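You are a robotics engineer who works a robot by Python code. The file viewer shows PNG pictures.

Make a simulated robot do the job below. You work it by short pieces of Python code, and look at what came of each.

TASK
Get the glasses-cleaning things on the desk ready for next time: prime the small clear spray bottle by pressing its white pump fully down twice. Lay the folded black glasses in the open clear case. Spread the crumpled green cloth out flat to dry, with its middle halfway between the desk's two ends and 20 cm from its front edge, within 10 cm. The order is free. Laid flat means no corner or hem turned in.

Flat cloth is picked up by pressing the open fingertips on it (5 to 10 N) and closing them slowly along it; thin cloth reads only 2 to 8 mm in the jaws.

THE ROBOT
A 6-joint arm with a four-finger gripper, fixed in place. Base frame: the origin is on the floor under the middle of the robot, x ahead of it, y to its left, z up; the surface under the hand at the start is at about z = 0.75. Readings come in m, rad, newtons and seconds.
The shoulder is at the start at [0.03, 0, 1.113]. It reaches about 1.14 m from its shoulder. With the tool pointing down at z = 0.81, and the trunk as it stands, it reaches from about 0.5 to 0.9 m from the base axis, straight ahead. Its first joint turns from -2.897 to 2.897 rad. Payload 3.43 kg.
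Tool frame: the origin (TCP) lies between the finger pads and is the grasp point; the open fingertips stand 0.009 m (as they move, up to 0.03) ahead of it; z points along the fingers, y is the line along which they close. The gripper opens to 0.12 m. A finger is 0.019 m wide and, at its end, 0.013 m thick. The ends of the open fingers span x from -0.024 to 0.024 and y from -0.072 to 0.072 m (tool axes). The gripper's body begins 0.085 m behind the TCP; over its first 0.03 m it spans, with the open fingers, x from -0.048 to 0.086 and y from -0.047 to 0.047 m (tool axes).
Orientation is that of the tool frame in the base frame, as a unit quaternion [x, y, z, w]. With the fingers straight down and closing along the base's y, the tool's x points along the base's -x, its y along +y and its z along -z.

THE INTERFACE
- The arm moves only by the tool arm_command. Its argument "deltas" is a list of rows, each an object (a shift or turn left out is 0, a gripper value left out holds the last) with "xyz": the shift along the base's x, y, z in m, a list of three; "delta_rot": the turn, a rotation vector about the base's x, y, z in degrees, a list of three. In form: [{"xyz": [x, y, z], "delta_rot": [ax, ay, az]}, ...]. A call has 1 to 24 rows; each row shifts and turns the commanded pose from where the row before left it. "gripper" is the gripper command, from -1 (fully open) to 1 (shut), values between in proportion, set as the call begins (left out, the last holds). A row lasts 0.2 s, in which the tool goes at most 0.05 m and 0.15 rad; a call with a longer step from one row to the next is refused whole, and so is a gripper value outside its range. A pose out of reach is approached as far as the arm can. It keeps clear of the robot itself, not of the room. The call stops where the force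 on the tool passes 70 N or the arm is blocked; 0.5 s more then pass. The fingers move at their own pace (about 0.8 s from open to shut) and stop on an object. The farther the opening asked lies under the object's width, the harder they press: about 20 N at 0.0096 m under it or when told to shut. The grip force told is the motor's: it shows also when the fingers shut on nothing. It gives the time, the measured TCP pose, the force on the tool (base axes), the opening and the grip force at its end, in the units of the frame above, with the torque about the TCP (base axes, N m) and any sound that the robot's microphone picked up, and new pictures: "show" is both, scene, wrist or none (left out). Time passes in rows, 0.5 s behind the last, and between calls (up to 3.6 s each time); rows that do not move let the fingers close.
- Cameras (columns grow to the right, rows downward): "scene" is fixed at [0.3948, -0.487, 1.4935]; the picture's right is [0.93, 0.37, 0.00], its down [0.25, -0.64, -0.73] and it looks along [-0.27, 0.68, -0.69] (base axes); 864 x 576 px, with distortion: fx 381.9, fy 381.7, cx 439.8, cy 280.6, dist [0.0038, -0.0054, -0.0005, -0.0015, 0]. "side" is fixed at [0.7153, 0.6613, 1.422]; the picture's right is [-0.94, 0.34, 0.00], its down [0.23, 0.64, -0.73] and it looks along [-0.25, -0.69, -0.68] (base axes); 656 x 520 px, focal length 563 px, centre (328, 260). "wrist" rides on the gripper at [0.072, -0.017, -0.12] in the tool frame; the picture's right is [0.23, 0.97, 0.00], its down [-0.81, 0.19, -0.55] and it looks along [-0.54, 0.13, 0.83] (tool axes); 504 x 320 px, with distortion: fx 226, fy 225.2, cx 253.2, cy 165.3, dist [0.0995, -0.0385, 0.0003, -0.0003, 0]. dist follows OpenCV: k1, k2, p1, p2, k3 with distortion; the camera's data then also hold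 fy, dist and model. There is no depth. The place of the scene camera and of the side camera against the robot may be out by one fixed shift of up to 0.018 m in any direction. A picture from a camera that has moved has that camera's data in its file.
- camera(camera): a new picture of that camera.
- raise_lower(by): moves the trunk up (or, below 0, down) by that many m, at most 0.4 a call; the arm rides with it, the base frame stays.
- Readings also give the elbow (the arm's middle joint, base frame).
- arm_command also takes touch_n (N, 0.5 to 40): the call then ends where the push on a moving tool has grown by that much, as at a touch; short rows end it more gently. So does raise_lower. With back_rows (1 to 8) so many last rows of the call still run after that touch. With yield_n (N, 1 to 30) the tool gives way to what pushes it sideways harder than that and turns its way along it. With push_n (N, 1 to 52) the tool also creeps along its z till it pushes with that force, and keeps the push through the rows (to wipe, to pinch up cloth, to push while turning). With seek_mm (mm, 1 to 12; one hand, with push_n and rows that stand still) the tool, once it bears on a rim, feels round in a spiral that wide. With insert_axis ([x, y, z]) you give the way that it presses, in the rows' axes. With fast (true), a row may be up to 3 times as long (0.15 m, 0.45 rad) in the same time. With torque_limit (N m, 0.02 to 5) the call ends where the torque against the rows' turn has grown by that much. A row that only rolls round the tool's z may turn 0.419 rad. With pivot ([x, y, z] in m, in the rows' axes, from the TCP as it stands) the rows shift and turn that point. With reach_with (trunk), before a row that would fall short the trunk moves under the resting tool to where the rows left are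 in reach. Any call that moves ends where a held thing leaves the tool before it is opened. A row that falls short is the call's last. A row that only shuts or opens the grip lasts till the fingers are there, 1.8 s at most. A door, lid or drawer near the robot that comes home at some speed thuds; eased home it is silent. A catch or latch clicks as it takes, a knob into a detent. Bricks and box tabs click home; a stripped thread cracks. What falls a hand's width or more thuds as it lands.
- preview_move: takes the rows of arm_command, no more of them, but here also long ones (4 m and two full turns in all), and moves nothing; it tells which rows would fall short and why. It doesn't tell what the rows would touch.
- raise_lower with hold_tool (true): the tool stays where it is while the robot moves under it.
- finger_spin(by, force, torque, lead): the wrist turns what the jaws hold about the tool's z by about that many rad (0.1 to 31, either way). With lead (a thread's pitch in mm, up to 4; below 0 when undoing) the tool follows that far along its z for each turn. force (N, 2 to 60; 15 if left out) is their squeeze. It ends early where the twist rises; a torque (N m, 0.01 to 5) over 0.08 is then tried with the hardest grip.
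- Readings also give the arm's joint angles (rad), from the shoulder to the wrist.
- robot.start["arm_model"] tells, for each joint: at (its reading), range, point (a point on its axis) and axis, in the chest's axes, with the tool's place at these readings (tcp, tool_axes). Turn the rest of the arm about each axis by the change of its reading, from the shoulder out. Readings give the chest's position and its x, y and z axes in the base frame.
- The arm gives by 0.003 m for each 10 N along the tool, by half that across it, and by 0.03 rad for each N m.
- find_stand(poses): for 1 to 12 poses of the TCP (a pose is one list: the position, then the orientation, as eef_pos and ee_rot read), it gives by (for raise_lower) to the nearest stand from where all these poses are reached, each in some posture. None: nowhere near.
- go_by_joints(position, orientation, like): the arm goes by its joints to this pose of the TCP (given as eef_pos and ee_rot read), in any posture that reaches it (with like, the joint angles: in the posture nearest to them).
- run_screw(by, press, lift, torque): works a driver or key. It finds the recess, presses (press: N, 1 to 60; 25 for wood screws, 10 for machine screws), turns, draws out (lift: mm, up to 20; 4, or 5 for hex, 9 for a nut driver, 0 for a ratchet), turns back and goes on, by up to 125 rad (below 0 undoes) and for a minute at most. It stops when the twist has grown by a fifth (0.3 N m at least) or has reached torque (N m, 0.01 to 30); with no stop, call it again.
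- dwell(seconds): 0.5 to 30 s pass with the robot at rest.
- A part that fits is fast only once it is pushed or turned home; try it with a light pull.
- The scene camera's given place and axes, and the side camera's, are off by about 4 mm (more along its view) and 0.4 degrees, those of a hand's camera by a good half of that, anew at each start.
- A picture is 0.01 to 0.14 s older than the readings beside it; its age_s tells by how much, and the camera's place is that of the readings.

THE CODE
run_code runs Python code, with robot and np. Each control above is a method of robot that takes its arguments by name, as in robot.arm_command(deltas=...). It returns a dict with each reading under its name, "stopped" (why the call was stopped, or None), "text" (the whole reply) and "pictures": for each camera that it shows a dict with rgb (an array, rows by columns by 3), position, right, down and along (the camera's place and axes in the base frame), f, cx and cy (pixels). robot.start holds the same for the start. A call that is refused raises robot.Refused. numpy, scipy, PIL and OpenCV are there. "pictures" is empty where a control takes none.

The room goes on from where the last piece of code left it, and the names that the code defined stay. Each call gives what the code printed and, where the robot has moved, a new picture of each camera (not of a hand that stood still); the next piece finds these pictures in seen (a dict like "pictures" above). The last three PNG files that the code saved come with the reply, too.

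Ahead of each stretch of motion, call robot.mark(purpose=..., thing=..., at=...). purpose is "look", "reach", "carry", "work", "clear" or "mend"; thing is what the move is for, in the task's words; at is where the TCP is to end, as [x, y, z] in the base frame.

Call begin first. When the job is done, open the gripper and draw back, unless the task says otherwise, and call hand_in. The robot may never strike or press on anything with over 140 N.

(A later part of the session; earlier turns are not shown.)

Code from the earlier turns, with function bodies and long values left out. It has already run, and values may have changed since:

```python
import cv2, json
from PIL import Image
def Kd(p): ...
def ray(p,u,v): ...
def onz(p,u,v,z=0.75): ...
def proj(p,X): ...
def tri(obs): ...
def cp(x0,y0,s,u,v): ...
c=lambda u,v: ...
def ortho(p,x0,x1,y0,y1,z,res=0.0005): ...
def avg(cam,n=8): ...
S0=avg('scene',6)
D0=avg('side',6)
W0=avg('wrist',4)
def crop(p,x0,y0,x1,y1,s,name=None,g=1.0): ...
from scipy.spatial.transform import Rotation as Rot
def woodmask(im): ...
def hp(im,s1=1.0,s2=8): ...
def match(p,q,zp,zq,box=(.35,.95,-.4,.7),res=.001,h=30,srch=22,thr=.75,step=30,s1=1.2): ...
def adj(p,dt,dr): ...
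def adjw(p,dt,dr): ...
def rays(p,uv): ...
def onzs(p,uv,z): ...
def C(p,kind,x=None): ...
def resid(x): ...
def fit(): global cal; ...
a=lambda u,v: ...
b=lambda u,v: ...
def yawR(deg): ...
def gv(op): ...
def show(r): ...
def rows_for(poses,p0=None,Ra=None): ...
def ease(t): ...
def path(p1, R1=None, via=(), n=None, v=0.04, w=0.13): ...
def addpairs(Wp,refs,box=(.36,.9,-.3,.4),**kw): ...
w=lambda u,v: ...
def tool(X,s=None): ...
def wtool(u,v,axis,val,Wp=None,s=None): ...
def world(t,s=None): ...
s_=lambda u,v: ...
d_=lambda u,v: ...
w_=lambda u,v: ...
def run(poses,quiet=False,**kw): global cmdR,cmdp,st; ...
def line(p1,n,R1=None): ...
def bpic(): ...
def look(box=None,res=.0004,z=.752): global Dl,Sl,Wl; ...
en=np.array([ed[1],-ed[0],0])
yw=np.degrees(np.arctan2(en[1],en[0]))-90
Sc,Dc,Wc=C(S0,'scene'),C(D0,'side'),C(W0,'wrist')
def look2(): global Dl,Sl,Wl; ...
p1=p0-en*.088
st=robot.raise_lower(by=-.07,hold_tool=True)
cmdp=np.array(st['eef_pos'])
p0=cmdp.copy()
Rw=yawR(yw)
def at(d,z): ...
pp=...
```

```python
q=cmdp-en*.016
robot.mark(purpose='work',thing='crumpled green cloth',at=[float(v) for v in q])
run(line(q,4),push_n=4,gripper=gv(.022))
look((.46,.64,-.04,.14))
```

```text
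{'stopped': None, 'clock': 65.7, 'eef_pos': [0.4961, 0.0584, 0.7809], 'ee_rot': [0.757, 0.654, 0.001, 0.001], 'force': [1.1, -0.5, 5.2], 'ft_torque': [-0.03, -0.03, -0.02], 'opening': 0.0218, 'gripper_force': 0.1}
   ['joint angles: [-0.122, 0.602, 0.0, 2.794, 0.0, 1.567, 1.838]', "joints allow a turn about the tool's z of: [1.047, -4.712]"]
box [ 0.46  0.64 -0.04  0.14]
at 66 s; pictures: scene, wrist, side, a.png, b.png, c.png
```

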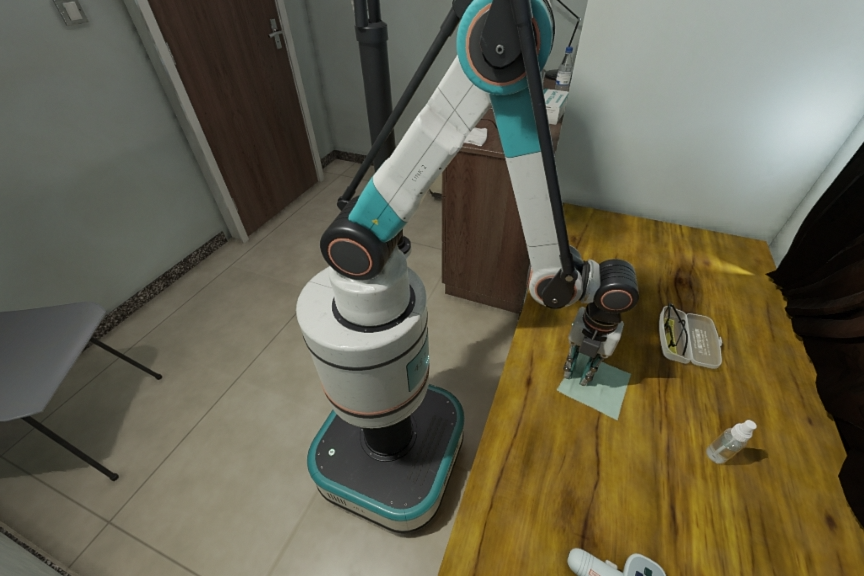

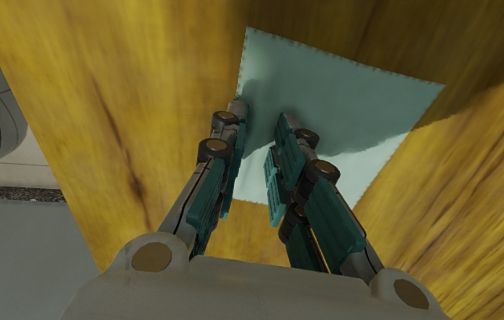

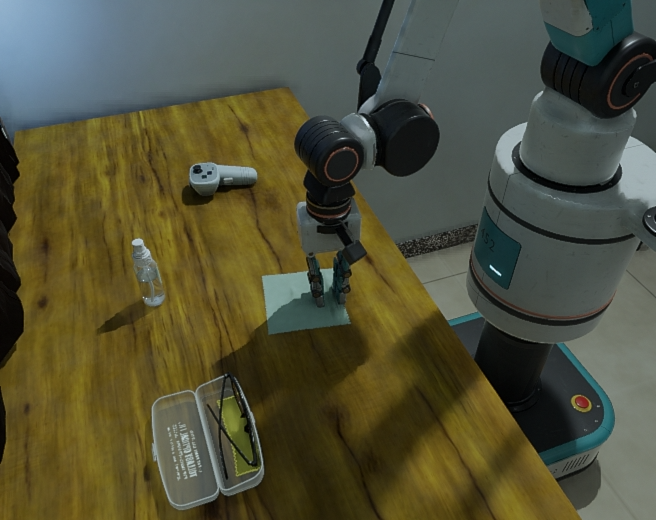

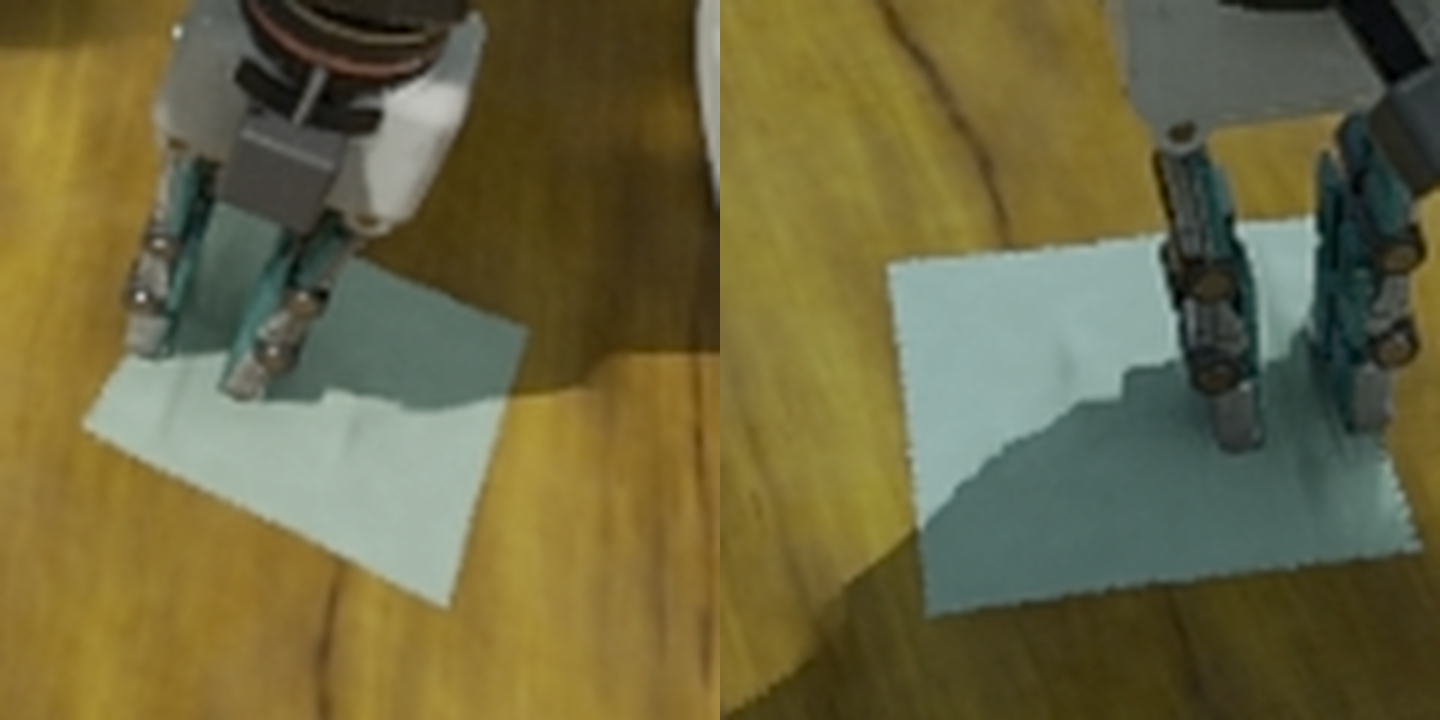

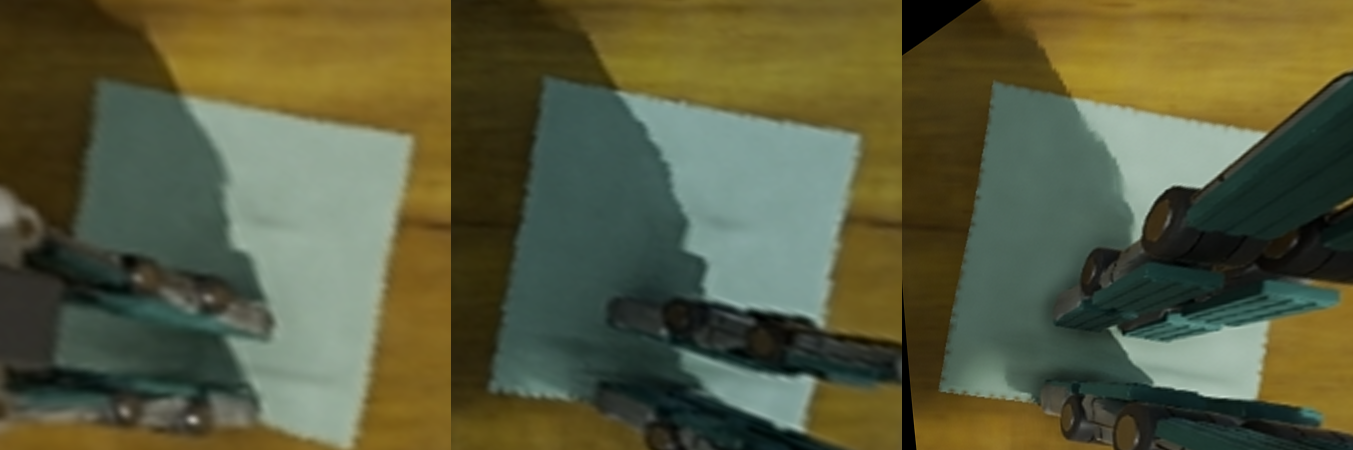

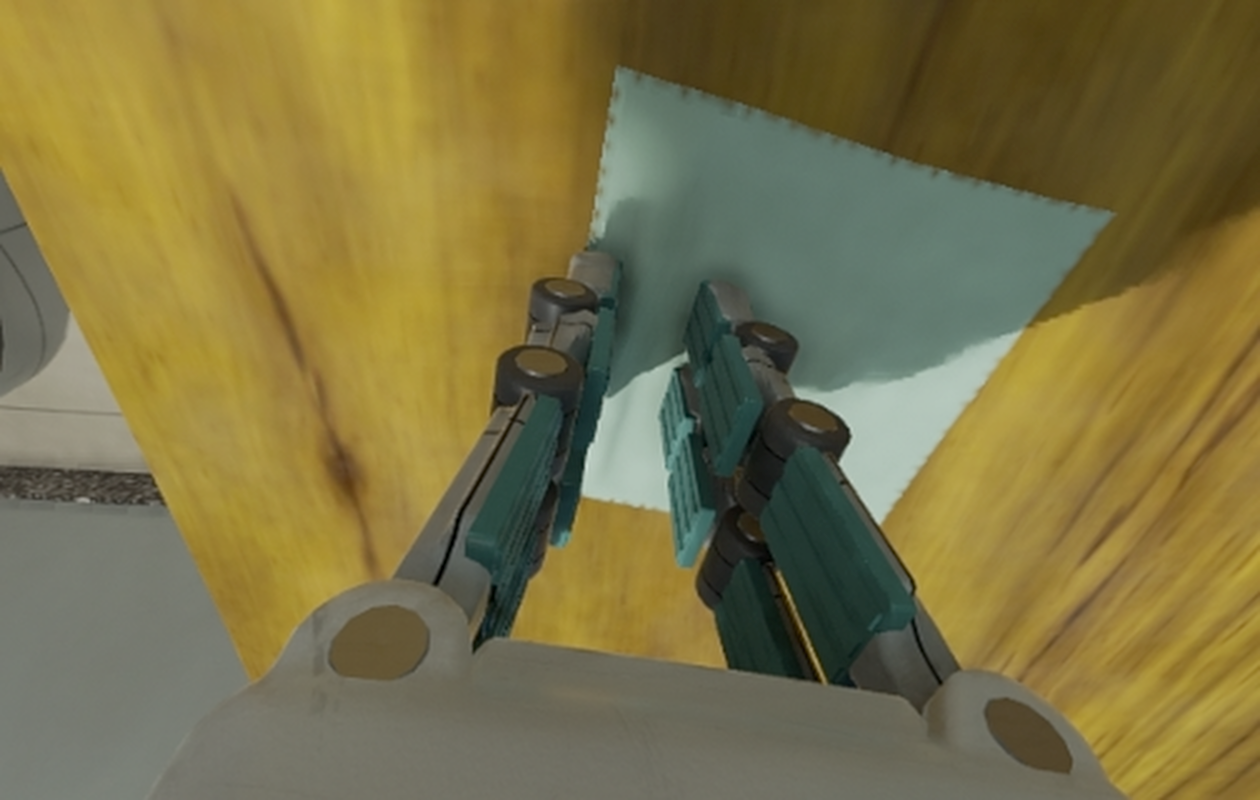

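```python
e=cmdp.copy()
robot.mark(purpose='clear',thing='crumpled green cloth',at=[float(e[0]),float(e[1]),1.0])
run(line(e+[0,0,.025],3))
run(path([e[0],e[1],1.0]),gripper=-1.0)
look((.44,.63,-.05,.15),z=.751)
Image.fromarray(np.hstack([crop(Sl,640,290,780,480,5),crop(Dl,100,215,300,520,950/305)[:950]])).save('c.png')
```

```text
{'stopped': None, 'clock': 66.7, 'eef_pos': [0.4947, 0.0594, 0.8045], 'ee_rot': [0.757, 0.654, -0.001, 0.0], 'force': [-0.3, 0.8, 0.1], 'ft_torque': [-0.05, 0.0, 0.02], 'opening': 0.0218, 'gripper_force': 0.1}
   ['joint angles: [-0.126, 0.536, 0.0, 2.728, 0.0, 1.571, 1.84]', "joints allow a turn about the tool's z of: [1.047, -4.712]"]
{'stopped': None, 'clock': 68.6, 'eef_pos': [0.4952, 0.0588, 0.9987], 'ee_rot': [0.757, 0.654, 0.0, 0.0], 'force': [0.3, 0.7, 0.4], 'ft_torque': [0.0, 0.02, 0.02], 'opening': 0.1196, 'gripper_force': 0.1}
   ['joint angles: [-0.122, 0.115, 0.0, 2.161, 0.0, 1.569, 1.838]', "joints allow a turn about the tool's z of: [1.047, -4.712]"]
box [ 0.44  0.63 -0.05  0.15]
at 69 s; pictures: scene, wrist, side, a.png, b.png, c.png
```

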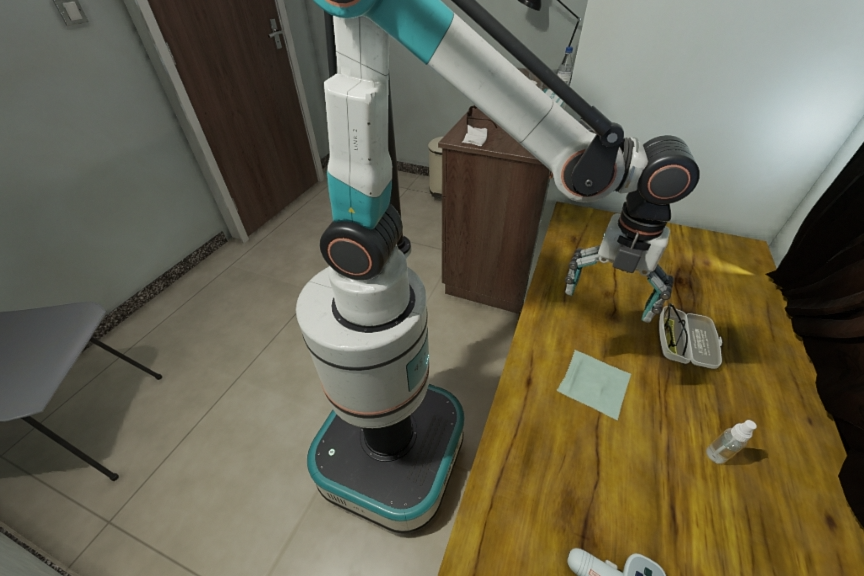

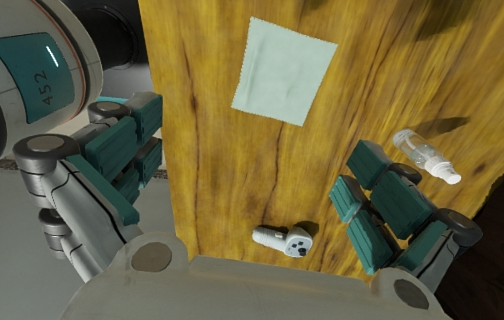

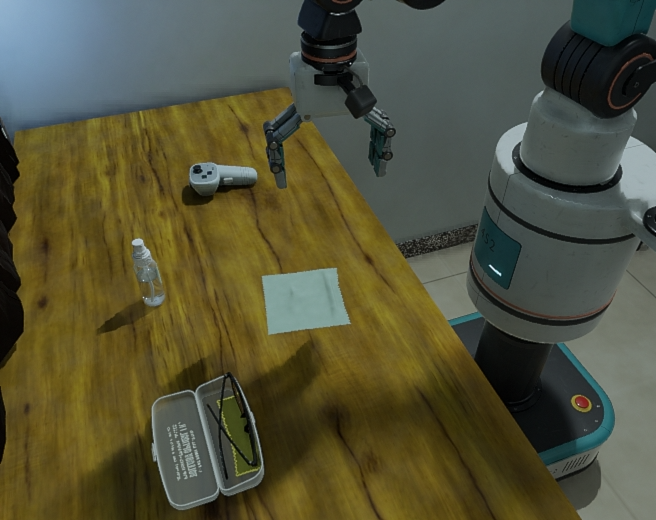

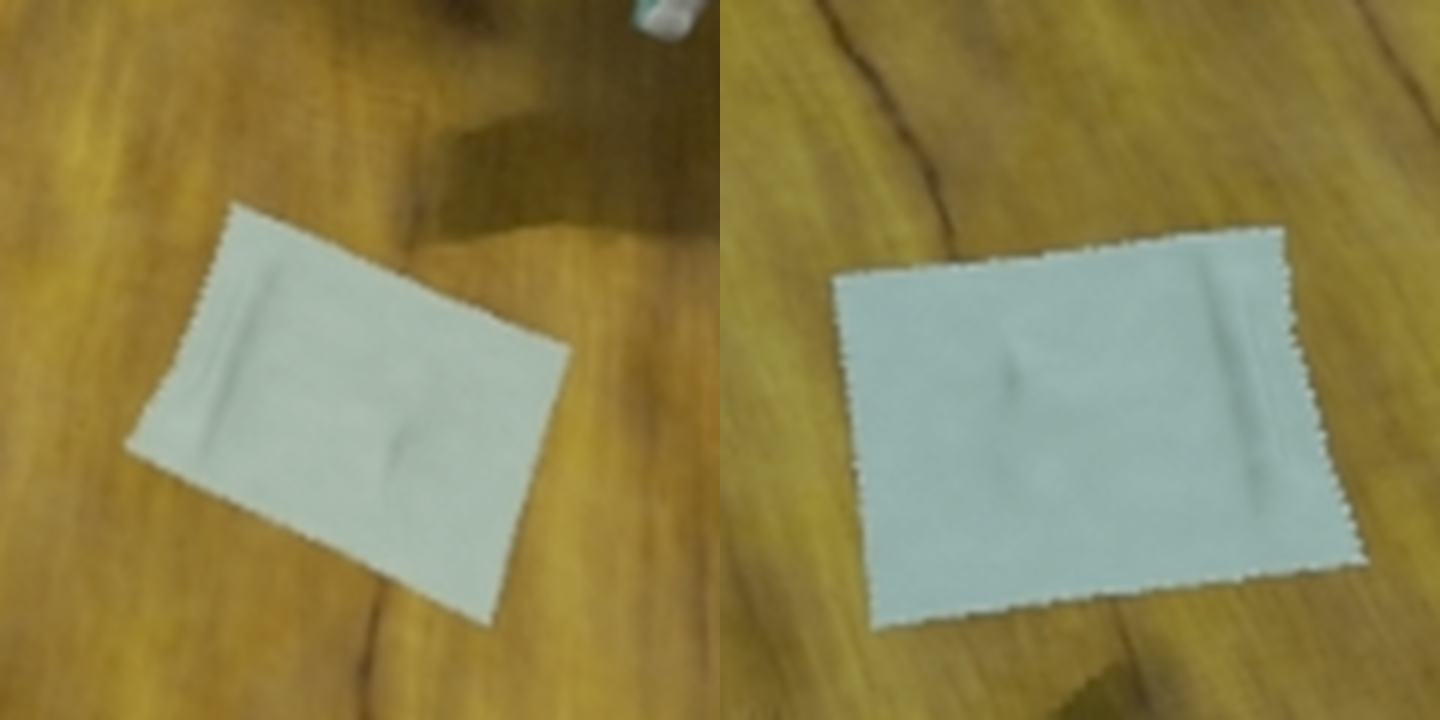

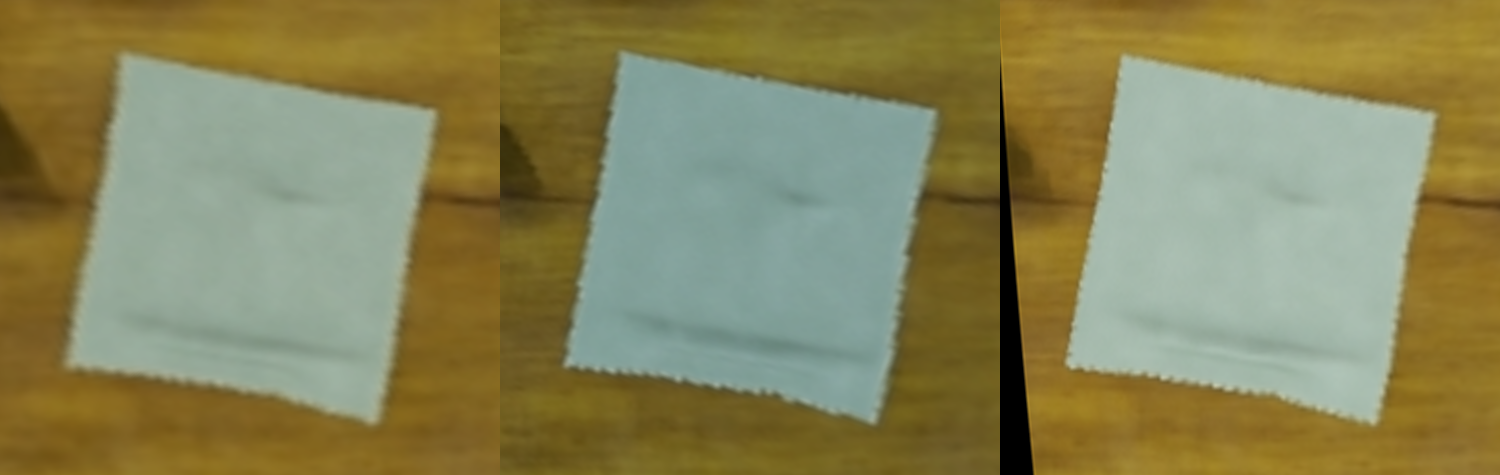

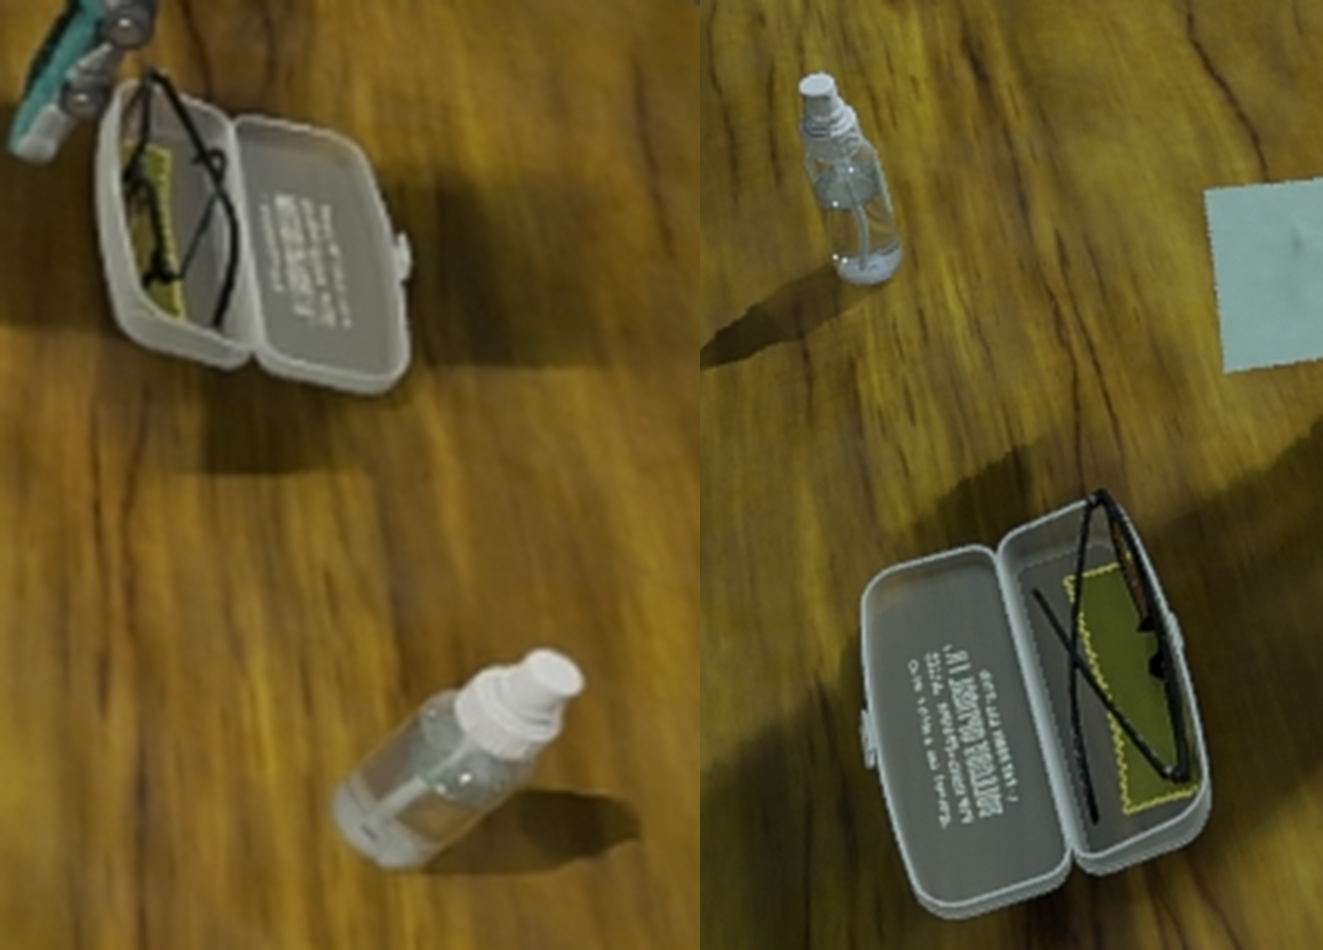

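```python
for nm,p in (('scene',Sl),('side',Dl),('wrist',Wl)):
    im=ortho(p,.44,.63,-.05,.15,.751,.0004);h=cv2.cvtColor(im,cv2.COLOR_RGB2HSV)
    m=((h[...,0]>35)&(h[...,2]>80)).astype(np.uint8);ii,jj=np.nonzero(m)
    rect=cv2.minAreaRect(np.c_[jj,ii].astype(np.float32))
    print(nm,'centre',round(.63-ii.mean()*.0004,4),round(.15-jj.mean()*.0004,4),'size',np.array(rect[1])*.0004,'fill',round(m.sum()/np.prod(rect[1]),3))
print('target',.341+.2,(.771-.676)/2)
def ob(p,c,r): return (p,*proj(p,[.63-r*.0004,.15-c*.0004,.751])[0])
for s_,d_,w_ in [((122,53),(122,51),(122,55)),((437,111),(438,110),(436,114)),((379,424),(376,424),(378,424)),((67,367),(66,366),(66,367))]:
    print(tri([ob(Sl,*s_),ob(Dl,*d_),ob(Wl,*w_)]))
```

```text
scene centre 0.5357 0.0494 size [0.1252 0.1245] fill 0.969
side centre 0.5359 0.0499 size [0.1295 0.1278] fill 0.968
wrist centre 0.535 0.0501 size [0.1264 0.1248] fill 0.968
target 0.541 0.04749999999999999
(array([0.6089, 0.1012, 0.7506]), [0.0003, 0.0007, 0.0007])
(array([ 0.5854, -0.0248,  0.7508]), [0.0003, 0.0007, 0.0009])
(array([ 0.4604, -0.0012,  0.7504]), [0.0002, 0.0003, 0.0002])
(array([0.4834, 0.1235, 0.7507]), [0.0, 0.0002, 0.0001])
at 69 s; pictures: none, as the robot has not moved
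```

Request:
hand_in()

```text
Handed in.
```

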